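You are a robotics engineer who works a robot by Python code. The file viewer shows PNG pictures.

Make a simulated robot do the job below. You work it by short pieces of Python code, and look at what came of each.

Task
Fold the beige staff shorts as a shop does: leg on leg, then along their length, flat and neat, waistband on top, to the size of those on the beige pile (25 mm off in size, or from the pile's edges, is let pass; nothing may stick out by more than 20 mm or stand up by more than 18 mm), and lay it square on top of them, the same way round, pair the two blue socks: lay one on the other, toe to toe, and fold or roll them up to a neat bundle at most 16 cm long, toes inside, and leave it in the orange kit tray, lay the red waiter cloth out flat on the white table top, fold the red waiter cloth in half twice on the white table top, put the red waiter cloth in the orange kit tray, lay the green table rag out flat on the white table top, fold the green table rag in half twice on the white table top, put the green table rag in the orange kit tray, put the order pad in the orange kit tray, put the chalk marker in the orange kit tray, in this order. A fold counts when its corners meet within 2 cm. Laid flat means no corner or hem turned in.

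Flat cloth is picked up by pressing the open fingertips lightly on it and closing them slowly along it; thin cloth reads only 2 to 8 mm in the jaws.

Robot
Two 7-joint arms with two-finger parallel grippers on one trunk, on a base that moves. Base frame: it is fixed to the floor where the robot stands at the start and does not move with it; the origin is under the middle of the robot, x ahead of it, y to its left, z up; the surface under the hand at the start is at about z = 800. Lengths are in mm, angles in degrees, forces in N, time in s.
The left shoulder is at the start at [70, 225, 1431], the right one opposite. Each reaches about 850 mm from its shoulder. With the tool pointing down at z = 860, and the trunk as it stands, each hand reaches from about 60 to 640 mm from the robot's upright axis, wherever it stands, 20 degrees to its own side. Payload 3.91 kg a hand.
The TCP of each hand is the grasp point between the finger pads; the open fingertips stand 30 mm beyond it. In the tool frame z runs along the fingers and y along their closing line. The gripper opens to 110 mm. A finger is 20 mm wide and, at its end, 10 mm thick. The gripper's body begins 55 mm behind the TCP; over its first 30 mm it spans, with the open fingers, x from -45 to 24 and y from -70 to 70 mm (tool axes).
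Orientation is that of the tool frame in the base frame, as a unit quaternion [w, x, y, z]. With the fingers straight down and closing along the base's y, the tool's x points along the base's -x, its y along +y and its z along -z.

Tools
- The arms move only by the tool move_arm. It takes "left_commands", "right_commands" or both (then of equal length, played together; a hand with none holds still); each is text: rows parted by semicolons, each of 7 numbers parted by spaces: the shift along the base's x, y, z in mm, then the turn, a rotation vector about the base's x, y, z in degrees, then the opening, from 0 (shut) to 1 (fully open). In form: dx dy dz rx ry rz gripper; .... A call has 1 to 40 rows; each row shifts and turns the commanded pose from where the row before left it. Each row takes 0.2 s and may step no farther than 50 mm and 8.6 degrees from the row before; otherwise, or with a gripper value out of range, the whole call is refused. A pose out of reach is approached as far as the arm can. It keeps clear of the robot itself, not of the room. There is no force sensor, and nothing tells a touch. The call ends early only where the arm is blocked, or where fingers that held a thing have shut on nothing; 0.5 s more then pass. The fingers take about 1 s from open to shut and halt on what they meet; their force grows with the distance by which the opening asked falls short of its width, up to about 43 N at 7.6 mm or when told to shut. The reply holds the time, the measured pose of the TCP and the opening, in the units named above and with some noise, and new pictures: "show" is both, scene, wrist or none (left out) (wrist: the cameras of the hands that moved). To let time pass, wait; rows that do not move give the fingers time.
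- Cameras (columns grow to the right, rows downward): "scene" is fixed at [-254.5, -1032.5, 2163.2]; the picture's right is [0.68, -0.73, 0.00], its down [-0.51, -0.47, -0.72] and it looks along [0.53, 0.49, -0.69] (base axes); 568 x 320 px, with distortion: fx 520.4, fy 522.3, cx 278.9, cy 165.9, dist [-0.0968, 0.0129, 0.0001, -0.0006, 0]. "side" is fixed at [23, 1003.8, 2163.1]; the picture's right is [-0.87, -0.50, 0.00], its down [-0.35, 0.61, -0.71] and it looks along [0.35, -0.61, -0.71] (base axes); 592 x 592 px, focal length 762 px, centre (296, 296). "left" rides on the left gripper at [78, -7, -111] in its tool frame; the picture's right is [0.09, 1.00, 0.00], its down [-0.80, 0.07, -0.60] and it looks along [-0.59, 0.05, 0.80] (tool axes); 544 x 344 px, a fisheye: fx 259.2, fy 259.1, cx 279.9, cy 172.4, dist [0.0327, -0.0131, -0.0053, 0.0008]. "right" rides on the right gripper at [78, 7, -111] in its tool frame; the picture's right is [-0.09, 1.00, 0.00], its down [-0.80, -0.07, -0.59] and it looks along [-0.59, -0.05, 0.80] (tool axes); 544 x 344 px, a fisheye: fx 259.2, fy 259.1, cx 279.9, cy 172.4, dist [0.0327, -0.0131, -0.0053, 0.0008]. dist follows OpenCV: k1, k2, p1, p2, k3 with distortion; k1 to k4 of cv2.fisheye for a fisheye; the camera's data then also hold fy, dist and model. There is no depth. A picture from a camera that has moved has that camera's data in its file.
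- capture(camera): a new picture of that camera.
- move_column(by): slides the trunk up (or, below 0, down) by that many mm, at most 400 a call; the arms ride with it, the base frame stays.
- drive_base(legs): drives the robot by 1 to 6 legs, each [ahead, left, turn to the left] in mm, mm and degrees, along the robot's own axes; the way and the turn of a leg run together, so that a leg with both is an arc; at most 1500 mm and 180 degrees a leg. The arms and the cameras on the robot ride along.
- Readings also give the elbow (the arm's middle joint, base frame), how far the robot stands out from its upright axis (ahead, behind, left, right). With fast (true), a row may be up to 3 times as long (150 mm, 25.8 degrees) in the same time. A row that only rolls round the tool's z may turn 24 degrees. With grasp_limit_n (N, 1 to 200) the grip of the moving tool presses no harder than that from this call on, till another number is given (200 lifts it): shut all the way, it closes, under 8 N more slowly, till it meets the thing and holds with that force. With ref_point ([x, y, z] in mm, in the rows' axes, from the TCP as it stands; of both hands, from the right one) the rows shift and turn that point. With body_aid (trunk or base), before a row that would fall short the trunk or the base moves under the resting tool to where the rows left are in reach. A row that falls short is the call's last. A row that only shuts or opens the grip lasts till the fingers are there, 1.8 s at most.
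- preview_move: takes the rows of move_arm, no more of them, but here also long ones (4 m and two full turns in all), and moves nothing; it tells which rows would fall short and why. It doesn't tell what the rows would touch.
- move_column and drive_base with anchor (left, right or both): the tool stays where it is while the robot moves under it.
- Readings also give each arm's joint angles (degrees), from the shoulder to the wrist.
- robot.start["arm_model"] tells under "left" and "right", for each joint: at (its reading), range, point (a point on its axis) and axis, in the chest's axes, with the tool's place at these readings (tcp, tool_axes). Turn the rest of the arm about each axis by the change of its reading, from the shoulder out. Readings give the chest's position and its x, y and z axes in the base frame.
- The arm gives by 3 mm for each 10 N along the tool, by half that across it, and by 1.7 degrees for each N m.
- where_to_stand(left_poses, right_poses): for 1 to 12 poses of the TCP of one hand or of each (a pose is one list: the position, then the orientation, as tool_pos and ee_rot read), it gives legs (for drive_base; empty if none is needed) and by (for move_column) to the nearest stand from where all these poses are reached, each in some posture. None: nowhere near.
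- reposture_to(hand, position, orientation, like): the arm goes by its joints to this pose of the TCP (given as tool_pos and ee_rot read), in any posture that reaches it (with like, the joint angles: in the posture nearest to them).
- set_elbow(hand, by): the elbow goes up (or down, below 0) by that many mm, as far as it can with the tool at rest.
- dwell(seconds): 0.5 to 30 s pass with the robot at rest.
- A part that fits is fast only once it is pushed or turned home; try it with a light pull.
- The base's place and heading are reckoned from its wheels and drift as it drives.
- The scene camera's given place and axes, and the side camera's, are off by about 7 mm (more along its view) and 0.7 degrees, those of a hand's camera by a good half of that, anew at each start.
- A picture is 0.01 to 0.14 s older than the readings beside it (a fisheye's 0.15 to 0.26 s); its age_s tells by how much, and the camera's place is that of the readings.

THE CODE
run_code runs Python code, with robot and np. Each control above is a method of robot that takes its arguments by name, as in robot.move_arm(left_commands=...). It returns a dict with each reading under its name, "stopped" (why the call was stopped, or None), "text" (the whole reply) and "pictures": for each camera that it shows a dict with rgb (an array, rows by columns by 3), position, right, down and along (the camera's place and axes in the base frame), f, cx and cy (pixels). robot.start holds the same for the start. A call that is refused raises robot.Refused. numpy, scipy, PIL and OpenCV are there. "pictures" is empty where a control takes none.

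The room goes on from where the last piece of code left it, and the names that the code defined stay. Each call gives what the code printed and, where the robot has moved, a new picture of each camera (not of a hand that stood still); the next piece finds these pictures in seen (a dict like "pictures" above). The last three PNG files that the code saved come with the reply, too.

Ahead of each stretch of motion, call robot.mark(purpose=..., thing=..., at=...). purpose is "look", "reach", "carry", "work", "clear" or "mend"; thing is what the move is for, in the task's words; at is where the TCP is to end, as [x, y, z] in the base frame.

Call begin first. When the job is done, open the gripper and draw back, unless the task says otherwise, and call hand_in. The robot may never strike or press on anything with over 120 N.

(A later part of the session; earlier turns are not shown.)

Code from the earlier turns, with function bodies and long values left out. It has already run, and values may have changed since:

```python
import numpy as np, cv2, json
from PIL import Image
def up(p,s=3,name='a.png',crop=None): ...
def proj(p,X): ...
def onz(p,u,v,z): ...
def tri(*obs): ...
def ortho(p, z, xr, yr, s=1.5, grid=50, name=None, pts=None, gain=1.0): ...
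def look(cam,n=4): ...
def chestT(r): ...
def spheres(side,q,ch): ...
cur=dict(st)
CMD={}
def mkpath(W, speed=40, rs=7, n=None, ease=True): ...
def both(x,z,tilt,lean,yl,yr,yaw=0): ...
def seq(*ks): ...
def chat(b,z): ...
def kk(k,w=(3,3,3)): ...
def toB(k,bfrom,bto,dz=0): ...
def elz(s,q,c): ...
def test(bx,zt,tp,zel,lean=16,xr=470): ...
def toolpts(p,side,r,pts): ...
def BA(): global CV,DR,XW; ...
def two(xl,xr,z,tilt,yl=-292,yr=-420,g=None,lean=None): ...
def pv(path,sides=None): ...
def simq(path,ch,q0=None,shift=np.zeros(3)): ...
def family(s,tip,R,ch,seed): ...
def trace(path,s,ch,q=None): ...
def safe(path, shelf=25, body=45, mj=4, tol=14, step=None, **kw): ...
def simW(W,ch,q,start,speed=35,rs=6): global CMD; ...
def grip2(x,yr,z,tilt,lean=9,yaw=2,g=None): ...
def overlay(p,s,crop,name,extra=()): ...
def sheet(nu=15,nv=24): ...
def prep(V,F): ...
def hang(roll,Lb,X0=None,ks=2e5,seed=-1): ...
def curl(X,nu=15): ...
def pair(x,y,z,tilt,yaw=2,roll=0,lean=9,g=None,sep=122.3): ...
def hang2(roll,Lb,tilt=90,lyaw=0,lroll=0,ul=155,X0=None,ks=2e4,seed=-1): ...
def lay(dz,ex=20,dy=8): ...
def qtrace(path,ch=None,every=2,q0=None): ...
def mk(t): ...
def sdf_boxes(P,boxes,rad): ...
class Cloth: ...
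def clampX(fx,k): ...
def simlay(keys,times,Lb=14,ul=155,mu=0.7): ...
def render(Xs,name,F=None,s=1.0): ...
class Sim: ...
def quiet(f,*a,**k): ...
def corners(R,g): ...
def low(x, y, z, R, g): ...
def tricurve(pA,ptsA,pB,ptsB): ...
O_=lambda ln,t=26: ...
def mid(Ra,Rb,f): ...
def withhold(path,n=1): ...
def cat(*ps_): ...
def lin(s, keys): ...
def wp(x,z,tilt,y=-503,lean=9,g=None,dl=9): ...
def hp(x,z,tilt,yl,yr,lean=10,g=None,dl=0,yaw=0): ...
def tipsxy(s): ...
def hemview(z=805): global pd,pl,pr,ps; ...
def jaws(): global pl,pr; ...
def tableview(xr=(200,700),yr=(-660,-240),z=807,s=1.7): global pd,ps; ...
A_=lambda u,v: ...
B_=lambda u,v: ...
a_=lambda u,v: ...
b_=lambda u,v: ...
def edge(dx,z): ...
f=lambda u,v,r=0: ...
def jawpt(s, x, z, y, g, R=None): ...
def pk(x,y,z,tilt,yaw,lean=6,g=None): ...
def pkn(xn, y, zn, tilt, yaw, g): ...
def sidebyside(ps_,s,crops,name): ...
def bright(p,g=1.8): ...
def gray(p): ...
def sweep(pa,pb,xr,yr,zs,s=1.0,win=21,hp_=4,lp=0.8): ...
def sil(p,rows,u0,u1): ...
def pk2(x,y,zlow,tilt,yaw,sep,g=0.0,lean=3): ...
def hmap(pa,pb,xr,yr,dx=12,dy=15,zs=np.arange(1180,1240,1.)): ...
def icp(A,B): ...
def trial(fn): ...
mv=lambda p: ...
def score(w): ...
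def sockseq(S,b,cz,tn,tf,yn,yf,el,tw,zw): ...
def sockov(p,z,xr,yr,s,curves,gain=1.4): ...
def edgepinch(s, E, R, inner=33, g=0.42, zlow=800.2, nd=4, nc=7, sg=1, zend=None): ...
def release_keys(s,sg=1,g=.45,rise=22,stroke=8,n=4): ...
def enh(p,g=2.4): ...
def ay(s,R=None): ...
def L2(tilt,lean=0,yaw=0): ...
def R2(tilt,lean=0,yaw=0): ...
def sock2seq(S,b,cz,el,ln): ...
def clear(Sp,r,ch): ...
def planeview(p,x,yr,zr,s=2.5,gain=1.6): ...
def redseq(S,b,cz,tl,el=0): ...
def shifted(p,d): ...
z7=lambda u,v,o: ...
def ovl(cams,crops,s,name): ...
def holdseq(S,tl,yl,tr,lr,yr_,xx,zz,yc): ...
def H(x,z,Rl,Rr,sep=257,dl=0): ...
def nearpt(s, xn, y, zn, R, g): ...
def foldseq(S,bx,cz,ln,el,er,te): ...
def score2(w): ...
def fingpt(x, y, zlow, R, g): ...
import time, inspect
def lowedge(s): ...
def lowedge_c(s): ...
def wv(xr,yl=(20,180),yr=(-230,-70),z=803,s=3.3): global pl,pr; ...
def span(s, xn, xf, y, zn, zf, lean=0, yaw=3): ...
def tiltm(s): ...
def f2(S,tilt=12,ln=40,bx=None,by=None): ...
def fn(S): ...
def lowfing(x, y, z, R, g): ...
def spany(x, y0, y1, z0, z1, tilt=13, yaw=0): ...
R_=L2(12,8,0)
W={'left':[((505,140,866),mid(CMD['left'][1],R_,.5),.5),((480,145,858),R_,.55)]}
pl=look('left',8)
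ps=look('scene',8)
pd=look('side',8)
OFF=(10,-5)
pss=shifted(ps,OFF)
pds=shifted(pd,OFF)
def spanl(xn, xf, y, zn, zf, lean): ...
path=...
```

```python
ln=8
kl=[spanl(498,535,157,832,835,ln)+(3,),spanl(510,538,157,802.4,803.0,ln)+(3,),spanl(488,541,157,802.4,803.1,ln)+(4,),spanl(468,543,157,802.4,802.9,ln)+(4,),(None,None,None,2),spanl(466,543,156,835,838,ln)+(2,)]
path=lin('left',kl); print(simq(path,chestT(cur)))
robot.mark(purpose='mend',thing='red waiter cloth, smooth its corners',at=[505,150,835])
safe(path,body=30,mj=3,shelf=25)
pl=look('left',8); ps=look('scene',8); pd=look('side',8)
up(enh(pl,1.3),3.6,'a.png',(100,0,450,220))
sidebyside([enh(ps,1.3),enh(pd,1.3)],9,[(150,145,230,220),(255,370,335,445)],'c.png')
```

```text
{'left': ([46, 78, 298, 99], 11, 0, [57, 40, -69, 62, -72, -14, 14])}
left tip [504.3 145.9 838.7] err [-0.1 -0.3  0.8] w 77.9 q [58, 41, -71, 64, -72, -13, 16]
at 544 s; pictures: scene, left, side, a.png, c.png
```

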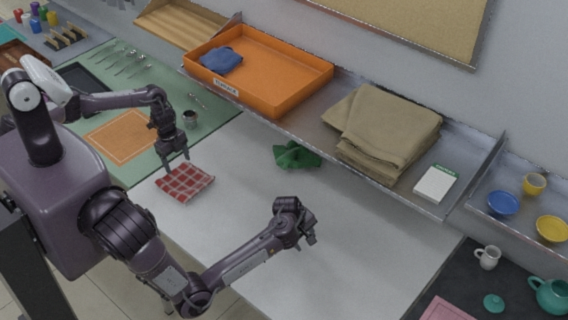

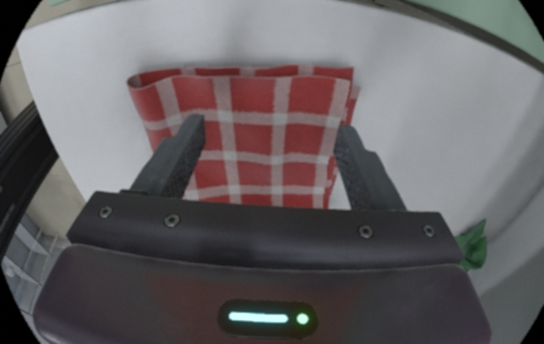

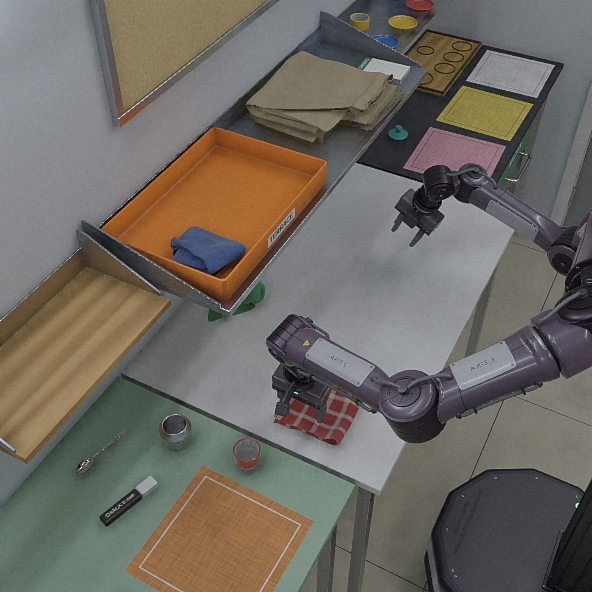

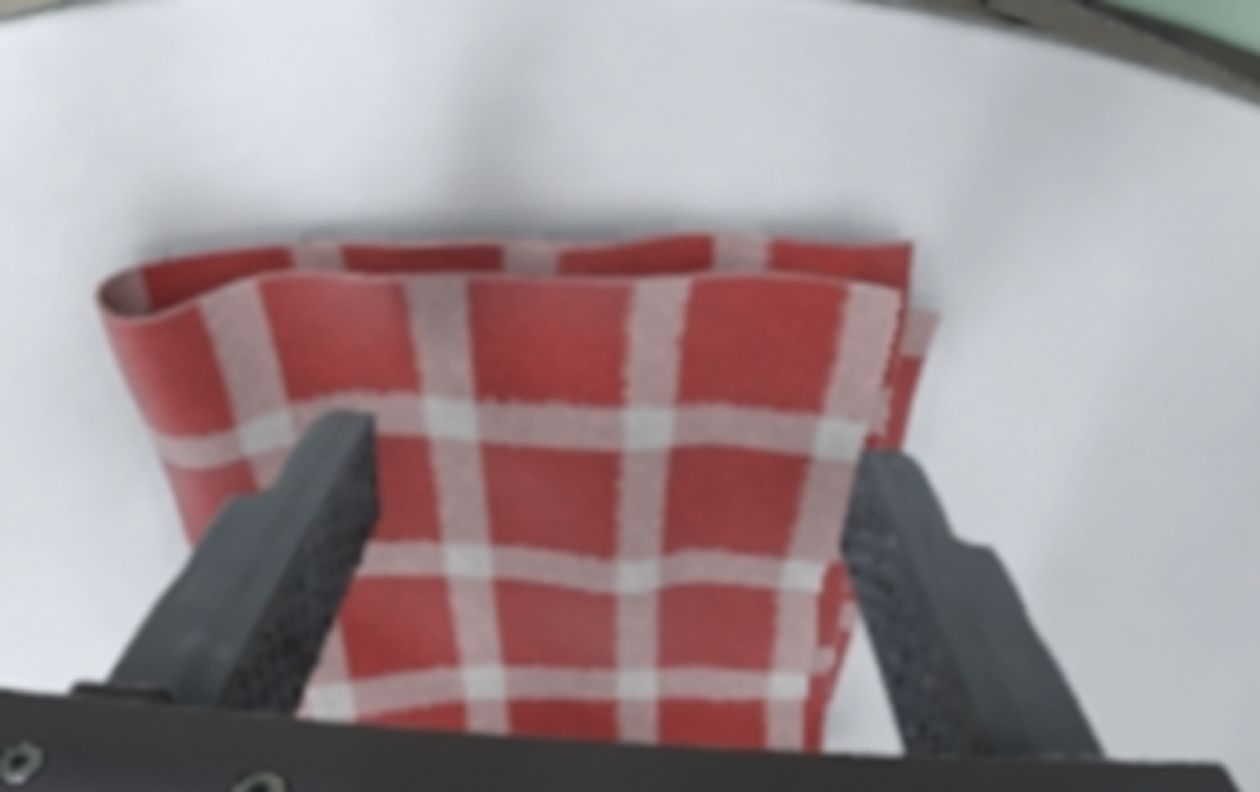

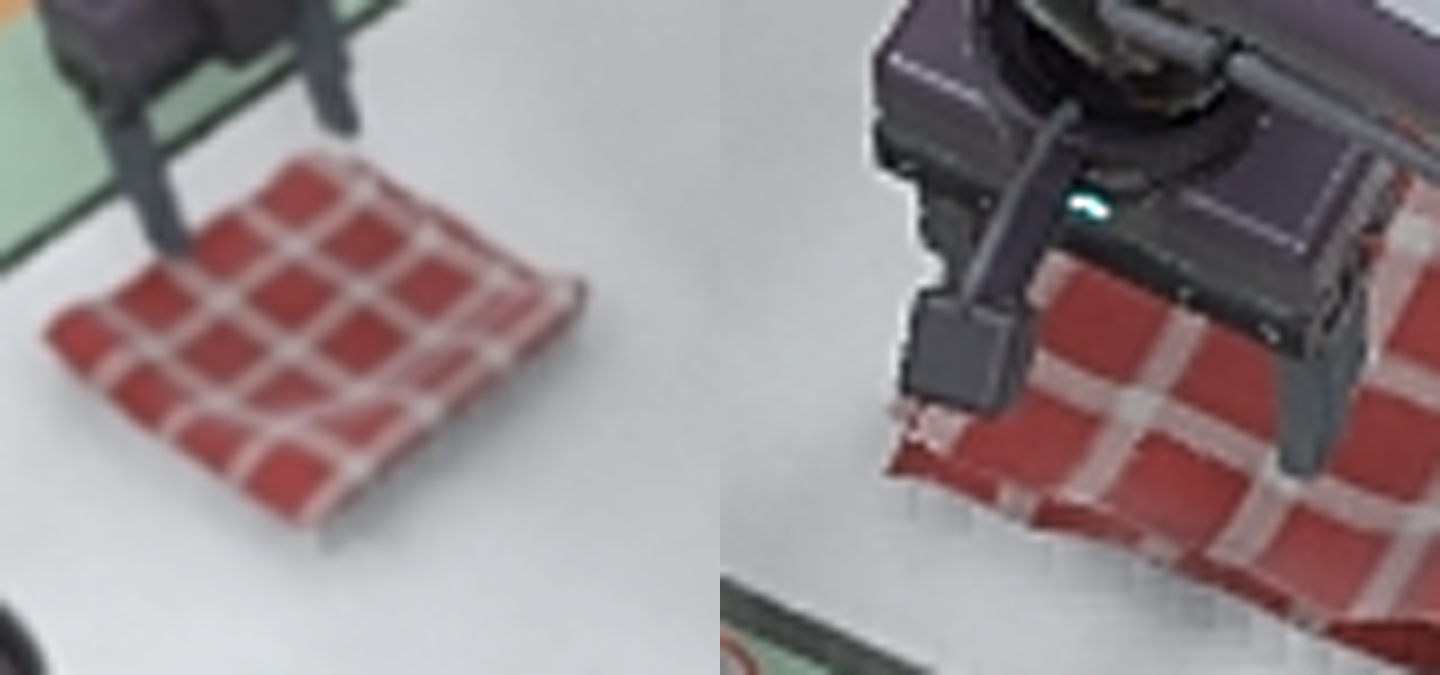

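```python
pss=shifted(ps,OFF); pds=shifted(pd,OFF)
def px(u,v): return 100+u/3.6-.5, v/3.6-.5
for n,(u,v),zs in(('top',(898,291),(806,810,814)),('inner',(912,242),(803,806,809)),('base top',(940,313),(802,805))):
    print(n,[onz(pl,*px(u,v),z).round(1) for z in zs])
print('top',tri((pl,*px(898,291)),(pss,150+322/9-.5,145+143/9-.5)),tri((pl,*px(898,291)),(pds,255+(905-720)/9-.5,370+432/9-.5)))
print('inner',tri((pl,*px(912,242)),(pds,255+(886-720)/9-.5,370+474/9-.5)))
Image.fromarray(ortho(pl,806,(370,600),(0,200),4,25,gain=1.2)).save('b.png')
up(enh(pl,1.3),16,'a.png',(320,55,375,110))
```

```text
top [array([553.4, 168. , 806. ]), array([552. , 169.6, 810. ]), array([550.5, 171.3, 814. ])]
inner [array([554.9, 176.9, 803. ]), array([553.8, 177.9, 806. ]), array([552.7, 179. , 809. ])]
base top [array([564.4, 162.9, 802. ]), array([563.1, 164.2, 805. ])]
top (array([551.3, 169.9, 810.1]), [0.6, 0.6]) (array([553.4, 167.7, 805.4]), [0.3, 0.3])
inner (array([556.1, 174.3, 795.5]), [1.4, 1.4])
at 544 s; pictures: b.png, a.png
```

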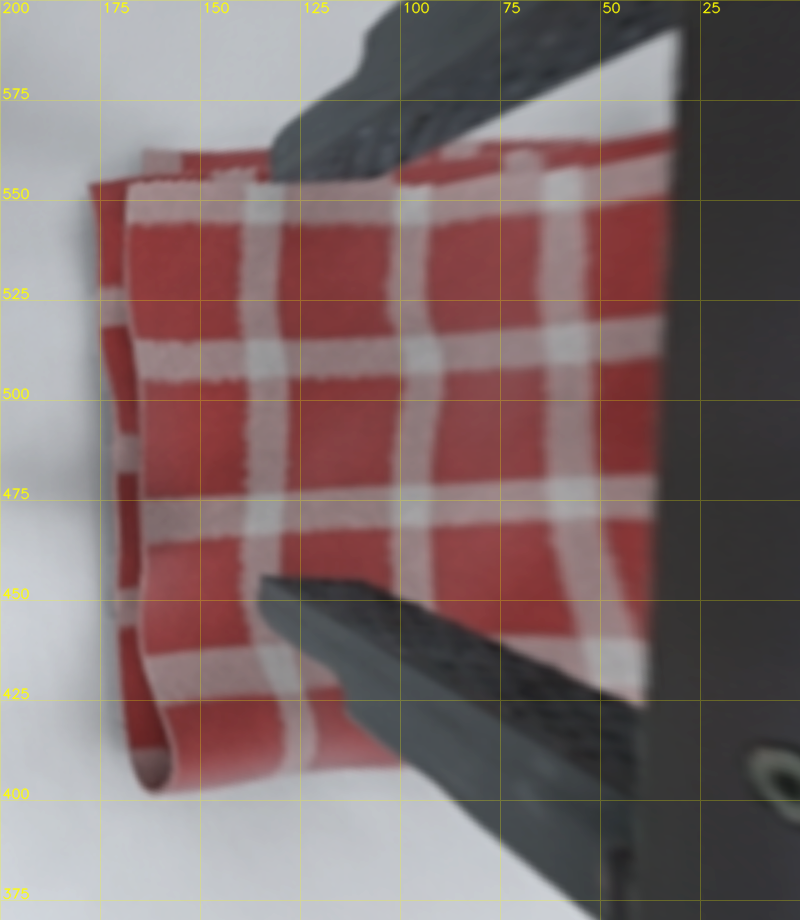

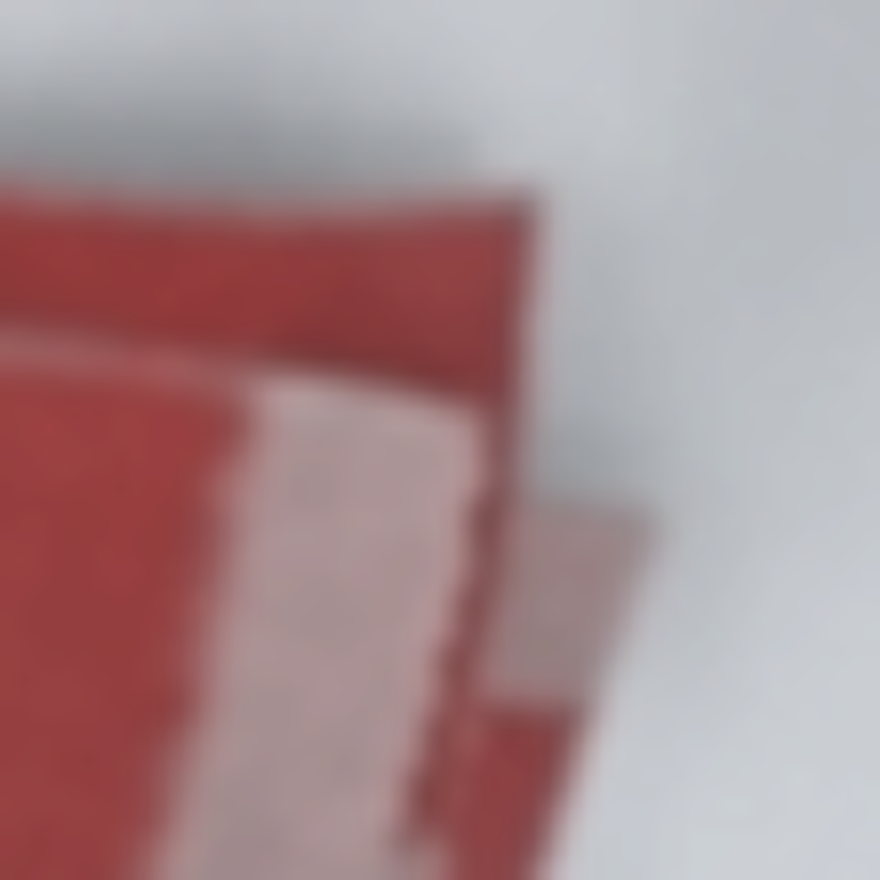

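```python
b=cur['robot x, y, heading']; print(b,cur['chest'] if 'chest' in cur else [k for k in cur if 'chest' in k])
def plan(S,px_=(430,-400,900),Rr=R2(30,0,0),top=(450,40,1275),tt=60,bx=40,by=-170,t1=50,t2=38,ln=0):
    S.arms({'left':[((460,120,852),L2(6,4,0),.55),((423,95,835),L2(3.4,0,0),.45)],'right':[(((520+px_[0])/2,-420,890),mid(CMD['right'][1],Rr,.5),.45),(px_,Rr,.45)]},'app')
    S.arms({'left':[((423,95,802),L2(3.4,0,0),.45),((440,95,804),L2(3.4,0,0),0)]},'pinch')
    S.arms({'left':[((445,95,860),L2(8,0,0),0),((440,90,980),L2(25,0,0),0),((440,70,1130),L2(45,0,0),0),(top,L2(tt,ln,0),0)]},'lift')
    S.col(120); S.drive(bx,by,0)
    S.arms({'left':[((680,-80,1385),L2((tt+t1)/2,ln,0),0),((800,-113,1320),L2(t1,0,0),0),((790,-113,1230),L2((t1+t2)/2,0,0),0),((770,-113,1172),L2(t2,0,0),0)]},'drape')
w,log=trial(plan); print(w,*log,sep='\n')
```

```text
[-50.4, -119.8, -0.1] ['chest position', 'chest axes']
{'shelf': -4, 'table': 74, 'body': 81, 'mj': 0, 'err': 0, 'gap': 287}
('app', {'left': ([74, 99, 335, 99], 8, 0, [53, 43, -73, 87, -75, -28, 36]), 'right': ([118, 99, 356, 81], 29, 0, [-10, 9, 15, 114, -51, -69, -47])}, 310)
('pinch', {'left': ([121, 74, 386, 99], 11, 0, [52, 39, -75, 79, -70, -27, 30])}, 310)
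('lift', {'left': ([121, 79, 386, 85], 0, 0, [131, 50, -98, 139, -84, -25, 88])}, 310)
('col', {'left': ([244, 99, 479, 82], 0, 0, [131, 50, -98, 139, -84, -25, 88]), 'right': ([148, 99, 453, 87], 30, 0, [-10, 9, 15, 114, -51, -69, -47])}, 310)
('drive', {'left': ([249, 99, 389, 82], 0, 0, [131, 50, -98, 139, -84, -25, 88]), 'right': ([58, 99, 363, 87], 30, 0, [-10, 9, 15, 114, -51, -69, -47])}, 310)
('drape', {'left': ([-4, 99, 121, 99], 1, 0, [98, 11, -111, 64, -53, -16, 53])}, 287)
at 544 s; pictures: none, as the robot has not moved
```

```python
import itertools,copy
def pre(S,px_=(430,-400,900),Rr=R2(30,0,0)):
    S.arms({'left':[((460,120,852),L2(6,4,0),.55),((423,95,835),L2(3.4,0,0),.45)],'right':[(((520+px_[0])/2,-420,890),mid(CMD['right'][1],Rr,.5),.45),(px_,Rr,.45)]},'app')
    S.arms({'left':[((423,95,802),L2(3.4,0,0),.45),((440,95,804),L2(3.4,0,0),0)]},'pinch')
    S.arms({'left':[((445,95,850),L2(10,0,0),0)]},'lift0'); S.col(120)
S0=Sim(); S0.rep=lambda *a:None; pre(S0)
def sub(S0,fn):
    S=copy.deepcopy(S0); log=[]; S.rep=lambda tag,o=None: log.append((tag,o)) if o else None; fn(S)
    w=dict(shelf=min(v[0][0] for t,o in log for v in o.values()),table=min(v[0][1] for t,o in log for v in o.values()),body=min(v[0][3] for t,o in log for v in o.values()),mj=min(v[1] for t,o in log for v in o.values()),err=max(v[2] for t,o in log for v in o.values()))
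    return w,log,S
res=[]; t0=time.time()
for tt,ln,yw,x,y in itertools.product((60,72),(0,15),(0,-20),(470,520),(20,-60)):
    def fn(S): S.arms({'left':[((445,85,1080),L2(35,ln/2,yw/3),0),((455,(85+y)/2,1230),L2(tt-8,ln,yw*.7),0),((x,y,1370),L2(tt,ln,yw),0)]},'lift')
    w,log,S=sub(S0,fn); res.append((w['mj'],w['body'],w['shelf'],w['err'],tt,ln,yw,x,y,log[-1][1]['left'][3]))
for r in sorted(res,reverse=True)[:12]: print(r)
print(time.time()-t0)
```

```text
(10, 99, 100, 0, 60, 15, -20, 520, 20, [70, 68, -51, 121, -51, -9, 19])
(10, 99, 100, 0, 60, 15, -20, 520, -60, [74, 54, -54, 120, -57, -21, 25])
(9, 99, 100, 0, 60, 15, -20, 470, 20, [69, 77, -49, 132, -50, -8, 25])
(9, 99, 100, 0, 60, 15, -20, 470, -60, [74, 58, -53, 131, -60, -22, 33])
(8, 99, 100, 0, 72, 15, -20, 520, 20, [61, 76, -54, 127, -28, -13, 8])
(7, 99, 100, 0, 72, 15, -20, 520, -60, [65, 61, -57, 127, -34, -27, 10])
(7, 99, 100, 0, 72, 0, 0, 520, -60, [45, 21, -37, 124, -56, -91, 8])
(7, 99, 100, 0, 72, 0, 0, 470, -60, [36, 18, -34, 134, -53, -98, 0])
(7, 99, 100, 0, 60, 0, -20, 520, -60, [79, 42, -56, 121, -76, -41, 41])
(6, 99, 101, 0, 60, 0, -20, 520, 20, [76, 60, -53, 126, -66, -30, 31])
(6, 99, 100, 0, 72, 15, -20, 470, 20, [59, 86, -54, 137, -24, -13, 12])
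(6, 99, 100, 0, 60, 15, 0, 520, 20, [75, 59, -52, 127, -68, -34, 43])
0.434126615524292
at 544 s; pictures: none, as the robot has not moved
```

```python
def lift(S): S.arms({'left':[((445,85,1080),L2(35,2,-7),0),((460,25,1230),L2(52,4,-15),0),((520,-40,1375),L2(62,4,-20),0)]},'lift')
w,log,S1=sub(S0,lift); print(w,log)
res=[]
for bx,by,t1,t2,yw in itertools.product((0,40,80),(-120,-200,-260),(48,56),(32,40,46),(0,)):
    def fn(S):
        S.drive(bx,by,0)
        S.arms({'left':[((700,-110,1380),L2((62+t1)/2,2,-10),0),((800,-113,1320),L2(t1,0,yw),0),((790,-113,1230),L2((t1+t2)/2,0,yw),0),((770,-113,1172),L2(t2,0,yw),0)]},'drape')
    w,log,S=sub(S1,fn); Sp,r_,_,_=spheres('left',S.q['left'],S.ch()); c=clear(Sp,r_,S.ch())[0]
    res.append((min(w['shelf'],30),w['mj'],w['body'],w['err'],bx,by,t1,t2,int(c.argmin()),Sp[c.argmin()].round().tolist(),log[-1][1]['left'][3]))
for r in sorted(res,reverse=True)[:14]: print(r)
```

```text
{'shelf': 100, 'table': 99, 'body': 99, 'mj': 9, 'err': 0} [('lift', {'left': ([100, 99, 402, 99], 9, 0, [76, 51, -55, 124, -65, -34, 33])})]
(8, 19, 87, 0, 0, -260, 56, 32, 11, [671.0, -125.0, 1249.0], [79, 15, -65, 43, -63, -34, 10])
(8, 18, 87, 0, 0, -200, 56, 32, 11, [672.0, -120.0, 1243.0], [80, 7, -67, 37, -61, -35, 12])
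(8, 16, 87, 0, 0, -260, 48, 32, 11, [672.0, -117.0, 1247.0], [80, 16, -68, 43, -63, -31, 12])
(8, 15, 87, 0, 40, -260, 56, 32, 11, [671.0, -121.0, 1245.0], [76, 23, -66, 60, -68, -36, 21])
(8, 14, 87, 0, 40, -200, 56, 32, 11, [668.0, -129.0, 1244.0], [77, 14, -67, 55, -68, -38, 24])
(8, 14, 87, 0, 0, -200, 48, 32, 11, [670.0, -121.0, 1245.0], [81, 7, -69, 37, -62, -33, 14])
(8, 13, 87, 0, 0, -120, 56, 32, 11, [671.0, -127.0, 1250.0], [84, -10, -67, 18, -56, -35, 8])
(8, 12, 87, 0, 0, -120, 48, 32, 11, [670.0, -122.0, 1243.0], [84, -10, -69, 17, -57, -33, 10])
(8, 11, 87, 0, 80, -260, 56, 32, 11, [673.0, -116.0, 1245.0], [74, 29, -66, 73, -73, -38, 30])
(8, 11, 87, 0, 40, -120, 56, 32, 11, [670.0, -125.0, 1248.0], [80, 1, -69, 43, -66, -40, 25])
(8, 11, 87, 0, 40, -260, 48, 32, 11, [670.0, -123.0, 1245.0], [77, 23, -68, 60, -68, -34, 22])
(8, 9, 87, 0, 40, -200, 48, 32, 11, [672.0, -119.0, 1248.0], [79, 15, -70, 55, -68, -36, 26])
(8, 7, 87, 0, 80, -200, 56, 32, 11, [672.0, -124.0, 1250.0], [76, 20, -68, 69, -73, -40, 34])
(8, 7, 87, 0, 40, -120, 48, 32, 11, [669.0, -126.0, 1246.0], [81, 1, -72, 43, -66, -37, 27])
at 544 s; pictures: none, as the robot has not moved
```

```python
RP=L2(3.5,0,-1)
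kl=edgepinch('left',(411,95),RP,inner=33,g=.43,zlow=798.7,zend=801.6,nd=2,nc=8,sg=-1)
Rr=R2(30,0,0)
W={'left':[((462,120,852),L2(5,4,0),.55),(np.array(kl[0][0])+[0,0,22],RP,.43)],'right':[((475,-420,890),mid(CMD['right'][1],Rr,.5),.45),((430,-400,900),Rr,.45)]}
robot.mark(purpose='reach',thing='red waiter cloth, folded packet',at=[438,95,833])
safe(mkpath(W,speed=26),body=30,mj=3)
kl[3]=(kl[3][0]-[3,0,0],)+kl[3][1:]; kl[4]=(kl[4][0]-[3,0,0],)+kl[4][1:]
safe(lin('left',[kl[1][:3]+(3,)]+kl[2:]),body=30,mj=3)
pl=look('left'); up(enh(pl,1.3),3.6,'a.png',(150,0,500,220))
```

```text
left tip [419.8  94.3 835.7] err [-0.5 -0.5  0.9] w 46.4 q [52, 45, -72, 90, -75, -28, 36]
right tip [ 429.9 -400.9  900.3] err [-0.1 -0.8  0.3] w 49.4 q [-11, 8, 15, 116, -52, -69, -47]
left tip [437.9  94.4 804.3] err [-1.   0.1  2. ] w 5.5 q [51, 41, -74, 81, -70, -28, 30]
at 549 s; pictures: scene, right, left, side, a.png
```

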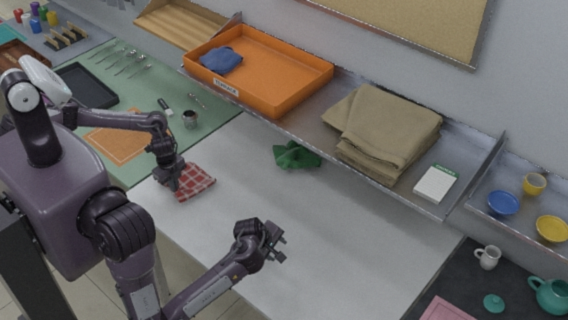

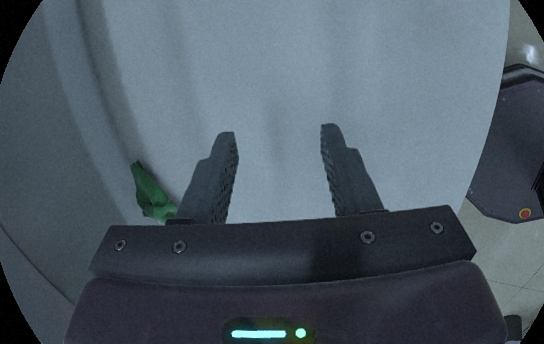

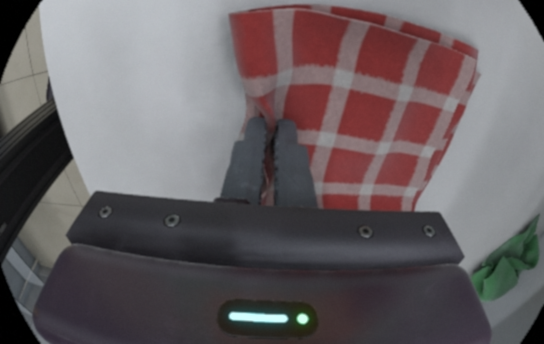

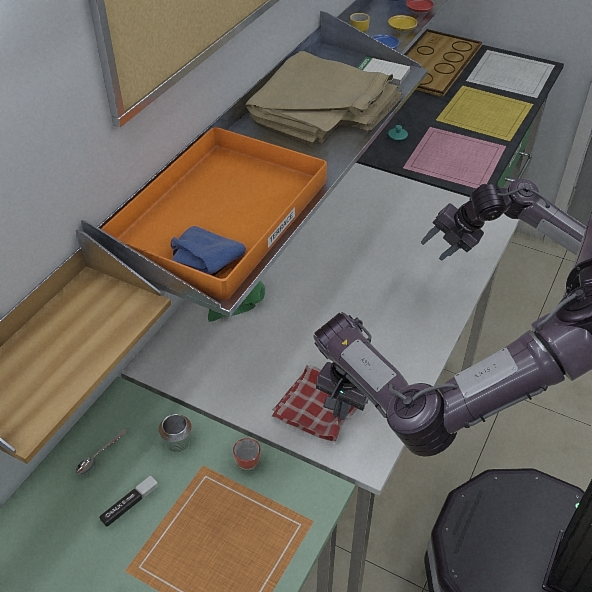

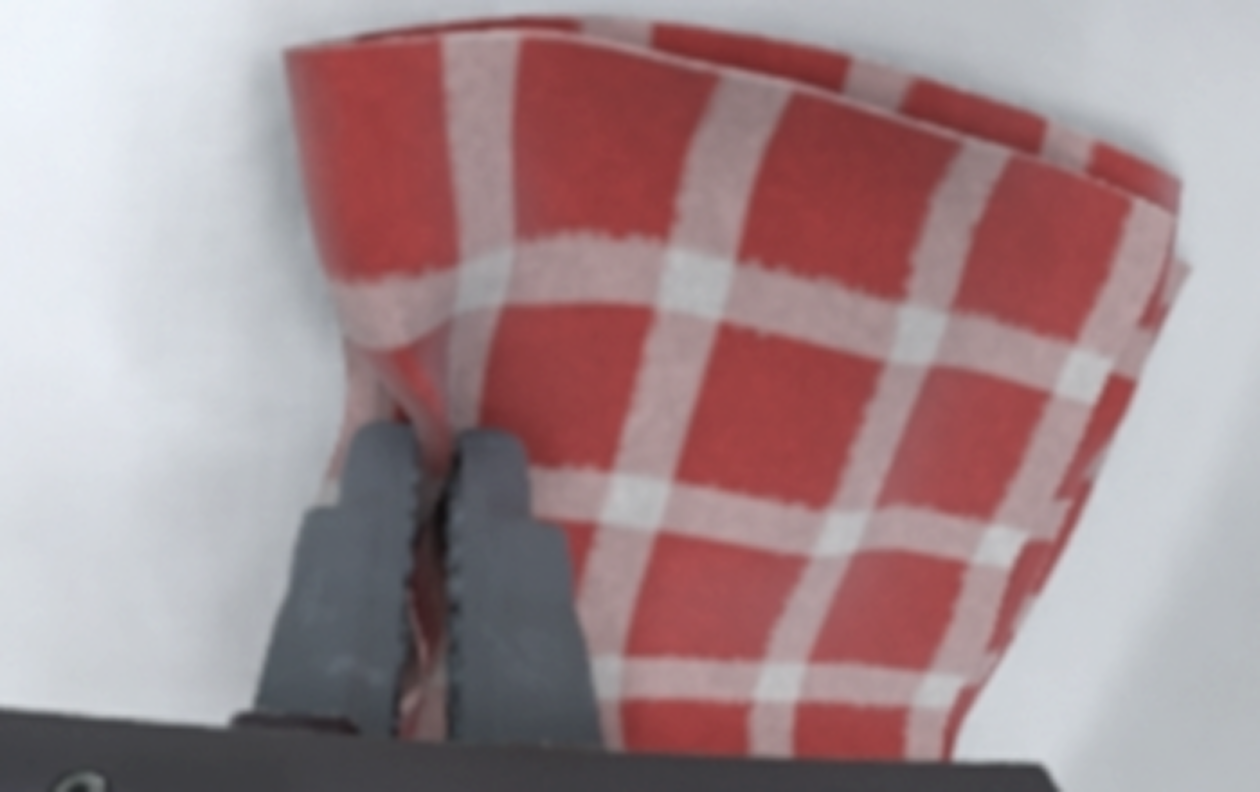

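```python
def spn(xn,xf,zf,dz,y=95,yaw=-1,s='left'):
    # far finger's inner edge at (xf,zf); the near finger's outer edge dz lower
    t=np.arcsin(dz/(xf-xn+10)); return span(s,xn,xf,y,zf-(xf-xn)*np.tan(t),zf,yaw=yaw)
kl=[span('left',425,442,95,808,809,yaw=-1)+(2,),span('left',398,452,95,826,829,yaw=-1)+(3,)]
robot.mark(purpose='mend',thing='red waiter cloth, grip all four layers',at=[445,95,833])
safe(lin('left',kl),body=30,mj=3)
pl=look('left'); up(enh(pl,1.3),3.6,'a.png',(150,0,500,220))
Image.fromarray(ortho(pl,806,(370,600),(0,200),4,25,gain=1.2)).save('b.png')
```

```text
left tip [424.3  94.9 828.1] err [-0.7  0.1  0.6] w 53.8 q [51, 44, -72, 88, -74, -28, 34]
at 551 s; pictures: scene, left, side, a.png, b.png
```

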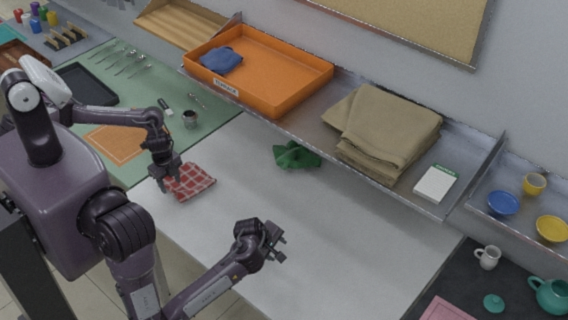

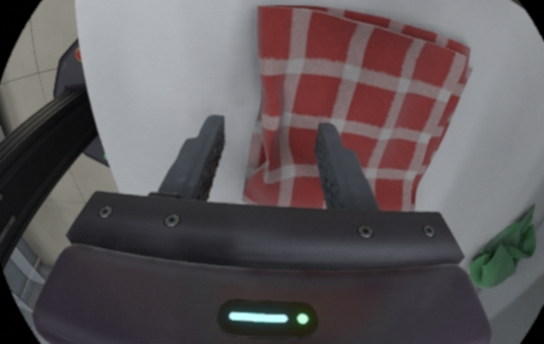

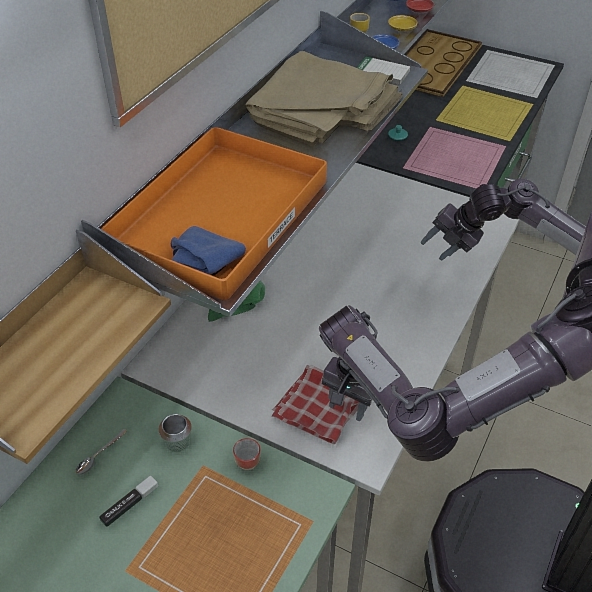

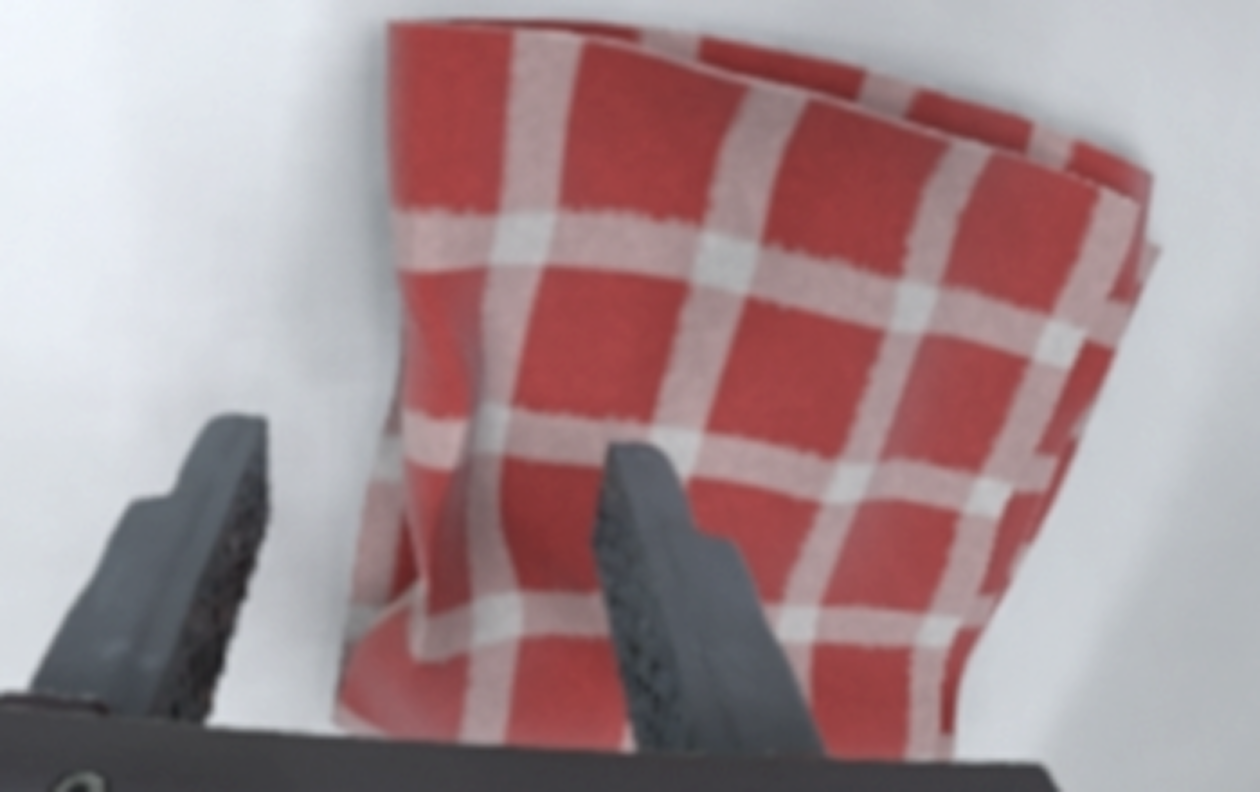

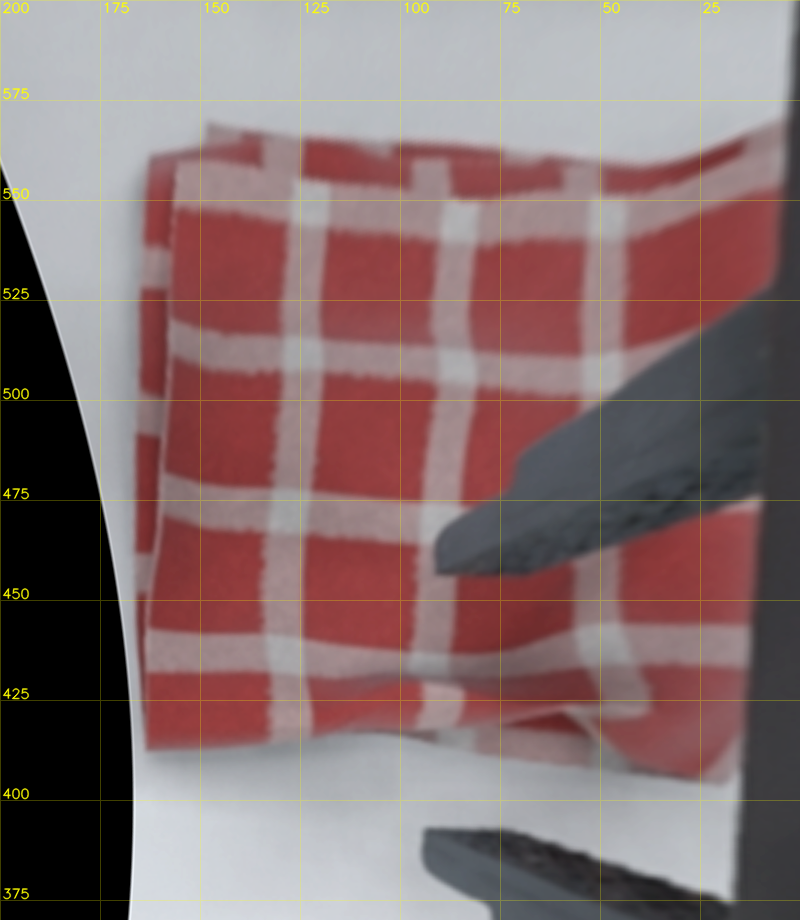

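```python
Y=85; yw=4
ks=[spn(404,458,815,3.5,Y,yw)+(2,),spn(404,458,802.2,3.5,Y,yw)+(2,),(None,None,None,1),spn(420,458,802.2,3.5,Y,yw)+(3,),spn(434,458,802.2,3.4,Y,yw)+(3,)]
t,R,g=spn(446,458,802.4,3.0,Y,yw); ks+=[(t,R,0,3),(None,None,None,2)]
for k in ks:
    if k[0] is not None: print(k[0].round(1),round(float(np.degrees(np.arcsin(k[1][0,2]))),1),round(k[2],2))
safe(lin('left',ks),body=30,mj=3)
pl=look('left'); up(enh(pl,1.3),3.6,'a.png',(150,0,500,220))
```

```text
[431.   85.  813.5] 3.1 0.49
[431.   85.  800.7] 3.1 0.49
[439.   85.  800.8] 4.2 0.35
[446.  85. 801.] 5.7 0.22
[452.   85.  801.6] 7.8 0
left tip [450.7  84.7 803.7] err [-1.3 -0.2  2.1] w 8.4 q [50, 40, -73, 82, -67, -32, 34]
at 554 s; pictures: scene, left, side, a.png
```

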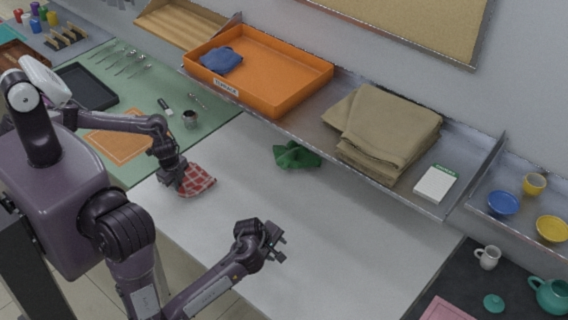

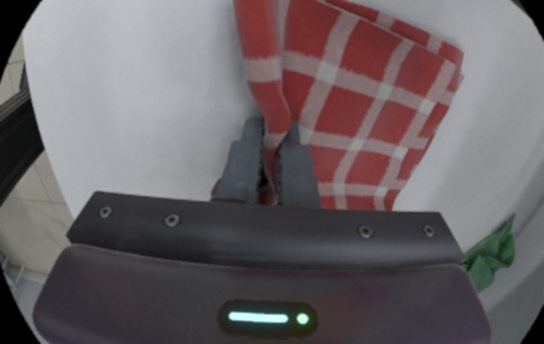

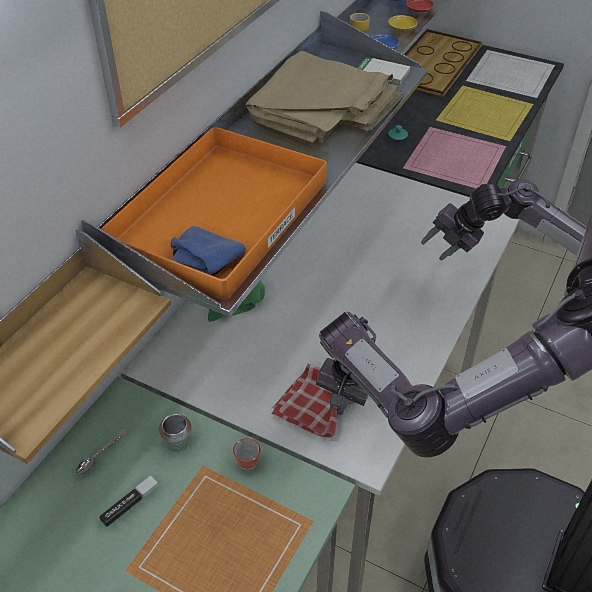

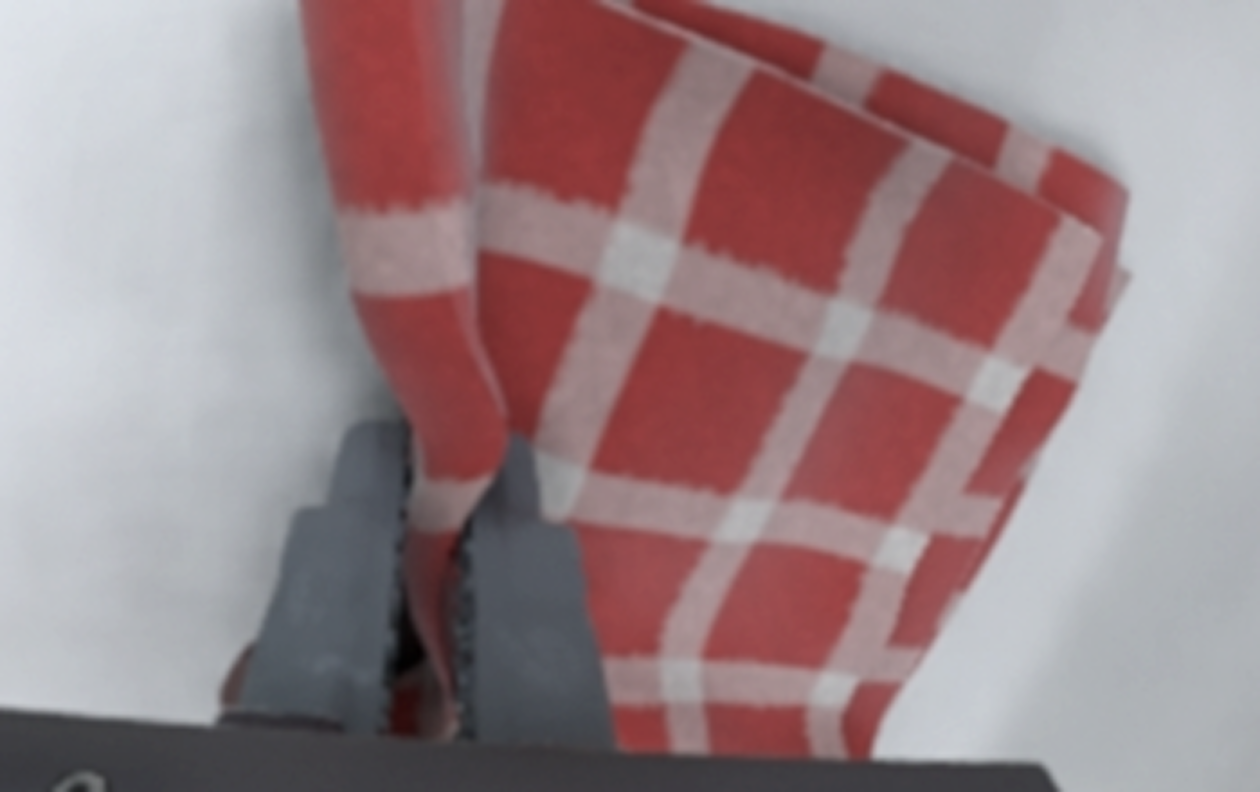

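```python
robot.mark(purpose='carry',thing='red waiter cloth, to the orange kit tray',at=[770,-113,1198])
safe(mkpath({'left':[((456,85,835),L2(10,0,3),0),((460,85,875),L2(17,0,1),0)]},speed=20),body=30,mj=3)
pl=look('left'); up(enh(pl,1.3),2.4,'a.png'); ps=look('scene'); pd=look('side')
sidebyside([enh(ps,1.3),enh(pd,1.3)],7,[(140,130,240,230),(260,350,360,450)],'c.png')
```

```text
left tip [459.1  84.9 875.7] err [-0.7 -0.   0.7] w 3.1 q [53, 48, -72, 98, -68, -36, 38]
at 556 s; pictures: scene, left, side, a.png, c.png
```

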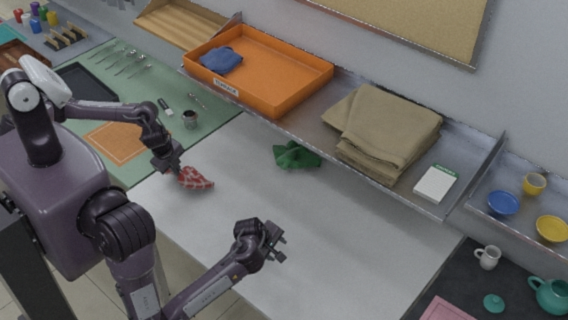

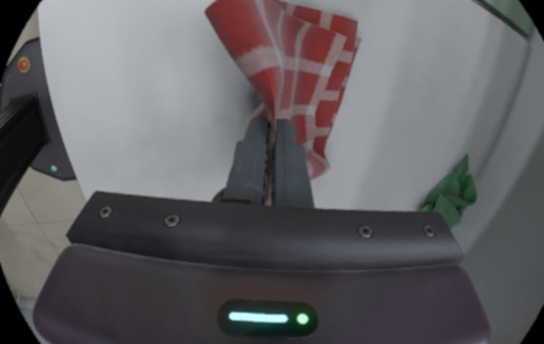

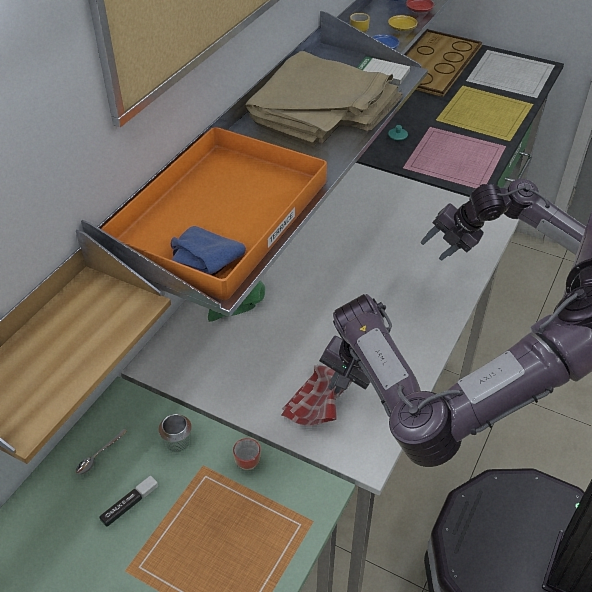

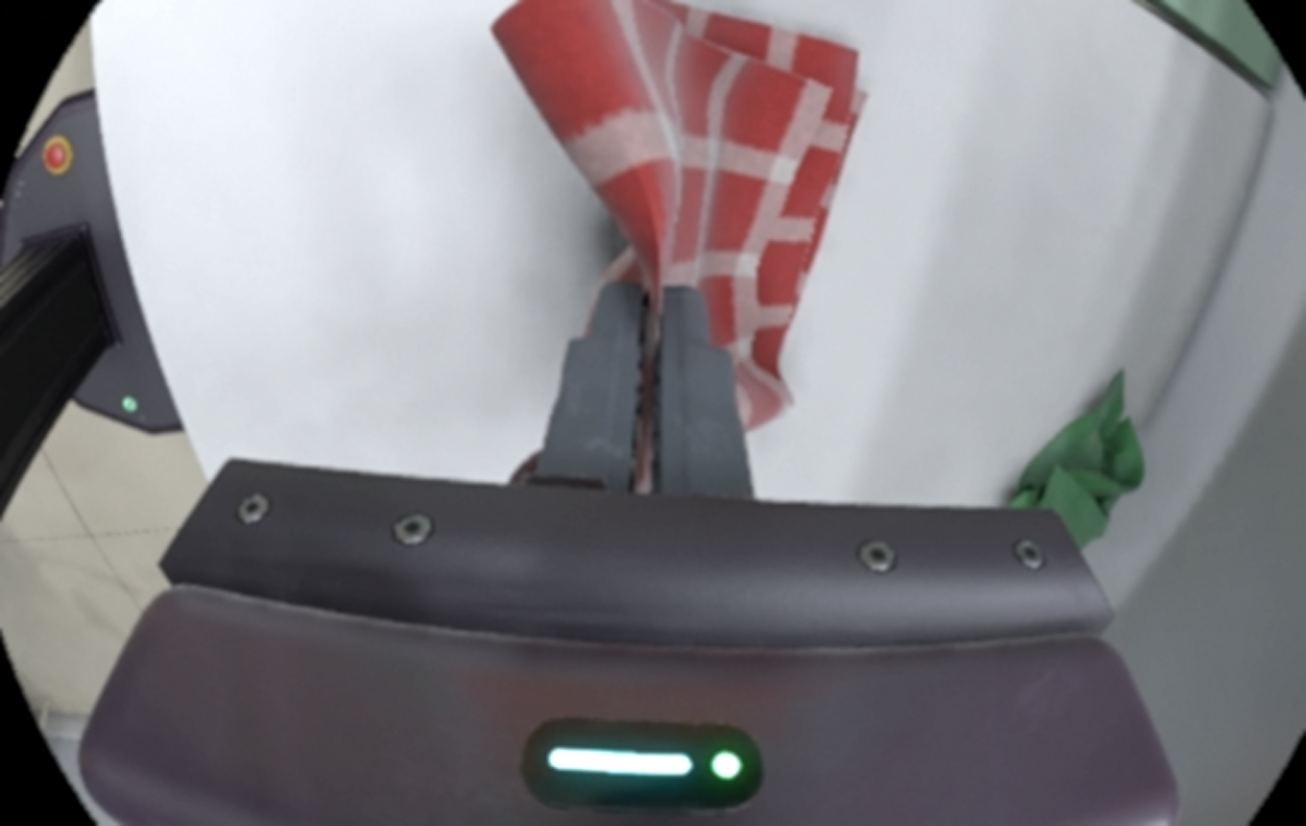

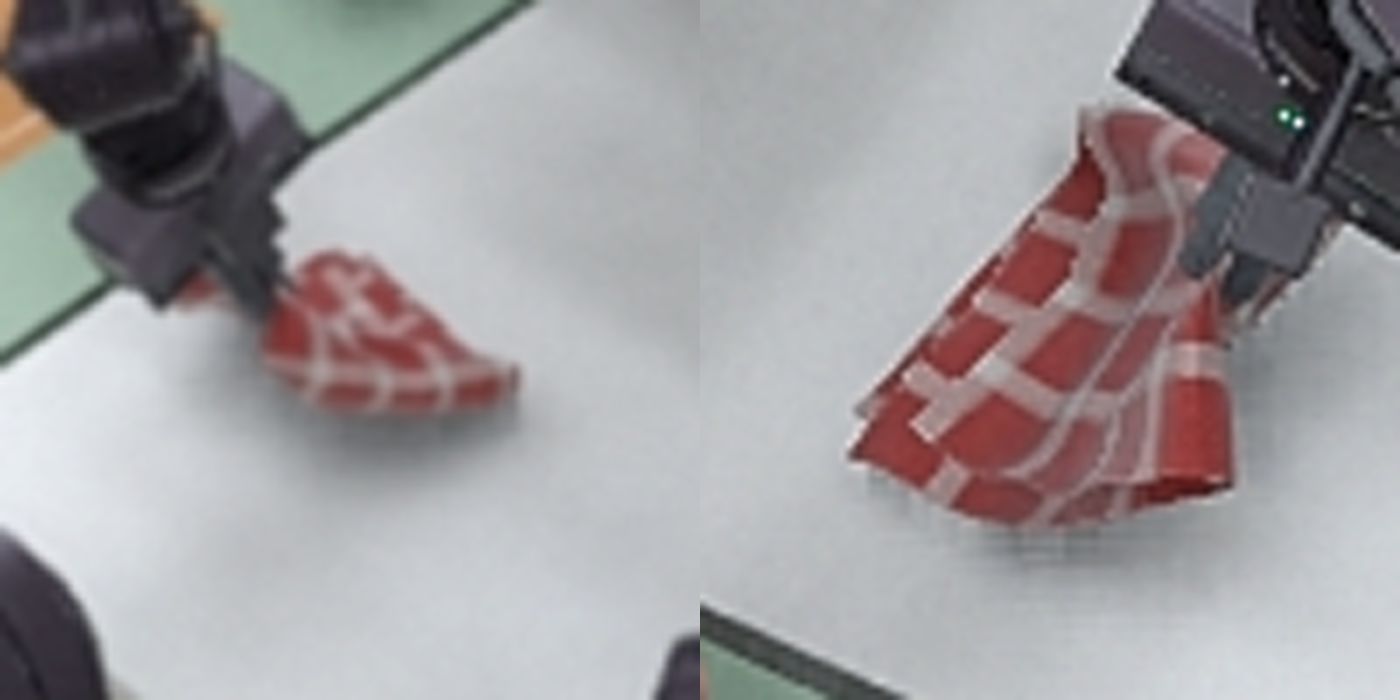

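```python
robot.mark(purpose='mend',thing='red waiter cloth, set it back down',at=[450,85,836])
p1=mkpath({'left':[((450,85,838),L2(8,0,3),0),((440,85,809),L2(2,0,4),0)]},speed=18)
safe(p1,body=30,mj=3)
kl=[span('left',392,442,85,812,811,yaw=4)+(5,),span('left',385,440,85,842,842,yaw=4)+(3,)]
safe(lin('left',kl),body=30,mj=3)
pl=look('left',8); up(enh(pl,1.3),3.6,'a.png',(150,0,500,220))
Image.fromarray(ortho(pl,806,(360,590),(0,200),4,25,gain=1.2)).save('b.png')
ps=look('scene'); pd=look('side'); sidebyside([enh(ps,1.3),enh(pd,1.3)],7,[(140,130,240,230),(260,350,360,450)],'c.png')
```

```text
left tip [439.5  83.3 813.9] err [-0.8 -1.5  4.9] w 3.1 q [52, 39, -73, 80, -73, -28, 36]
left tip [411.3  85.5 842.8] err [-1.   0.6  0.8] w 56.1 q [59, 43, -80, 89, -77, -22, 46]
at 560 s; pictures: scene, left, side, a.png, b.png, c.png
```

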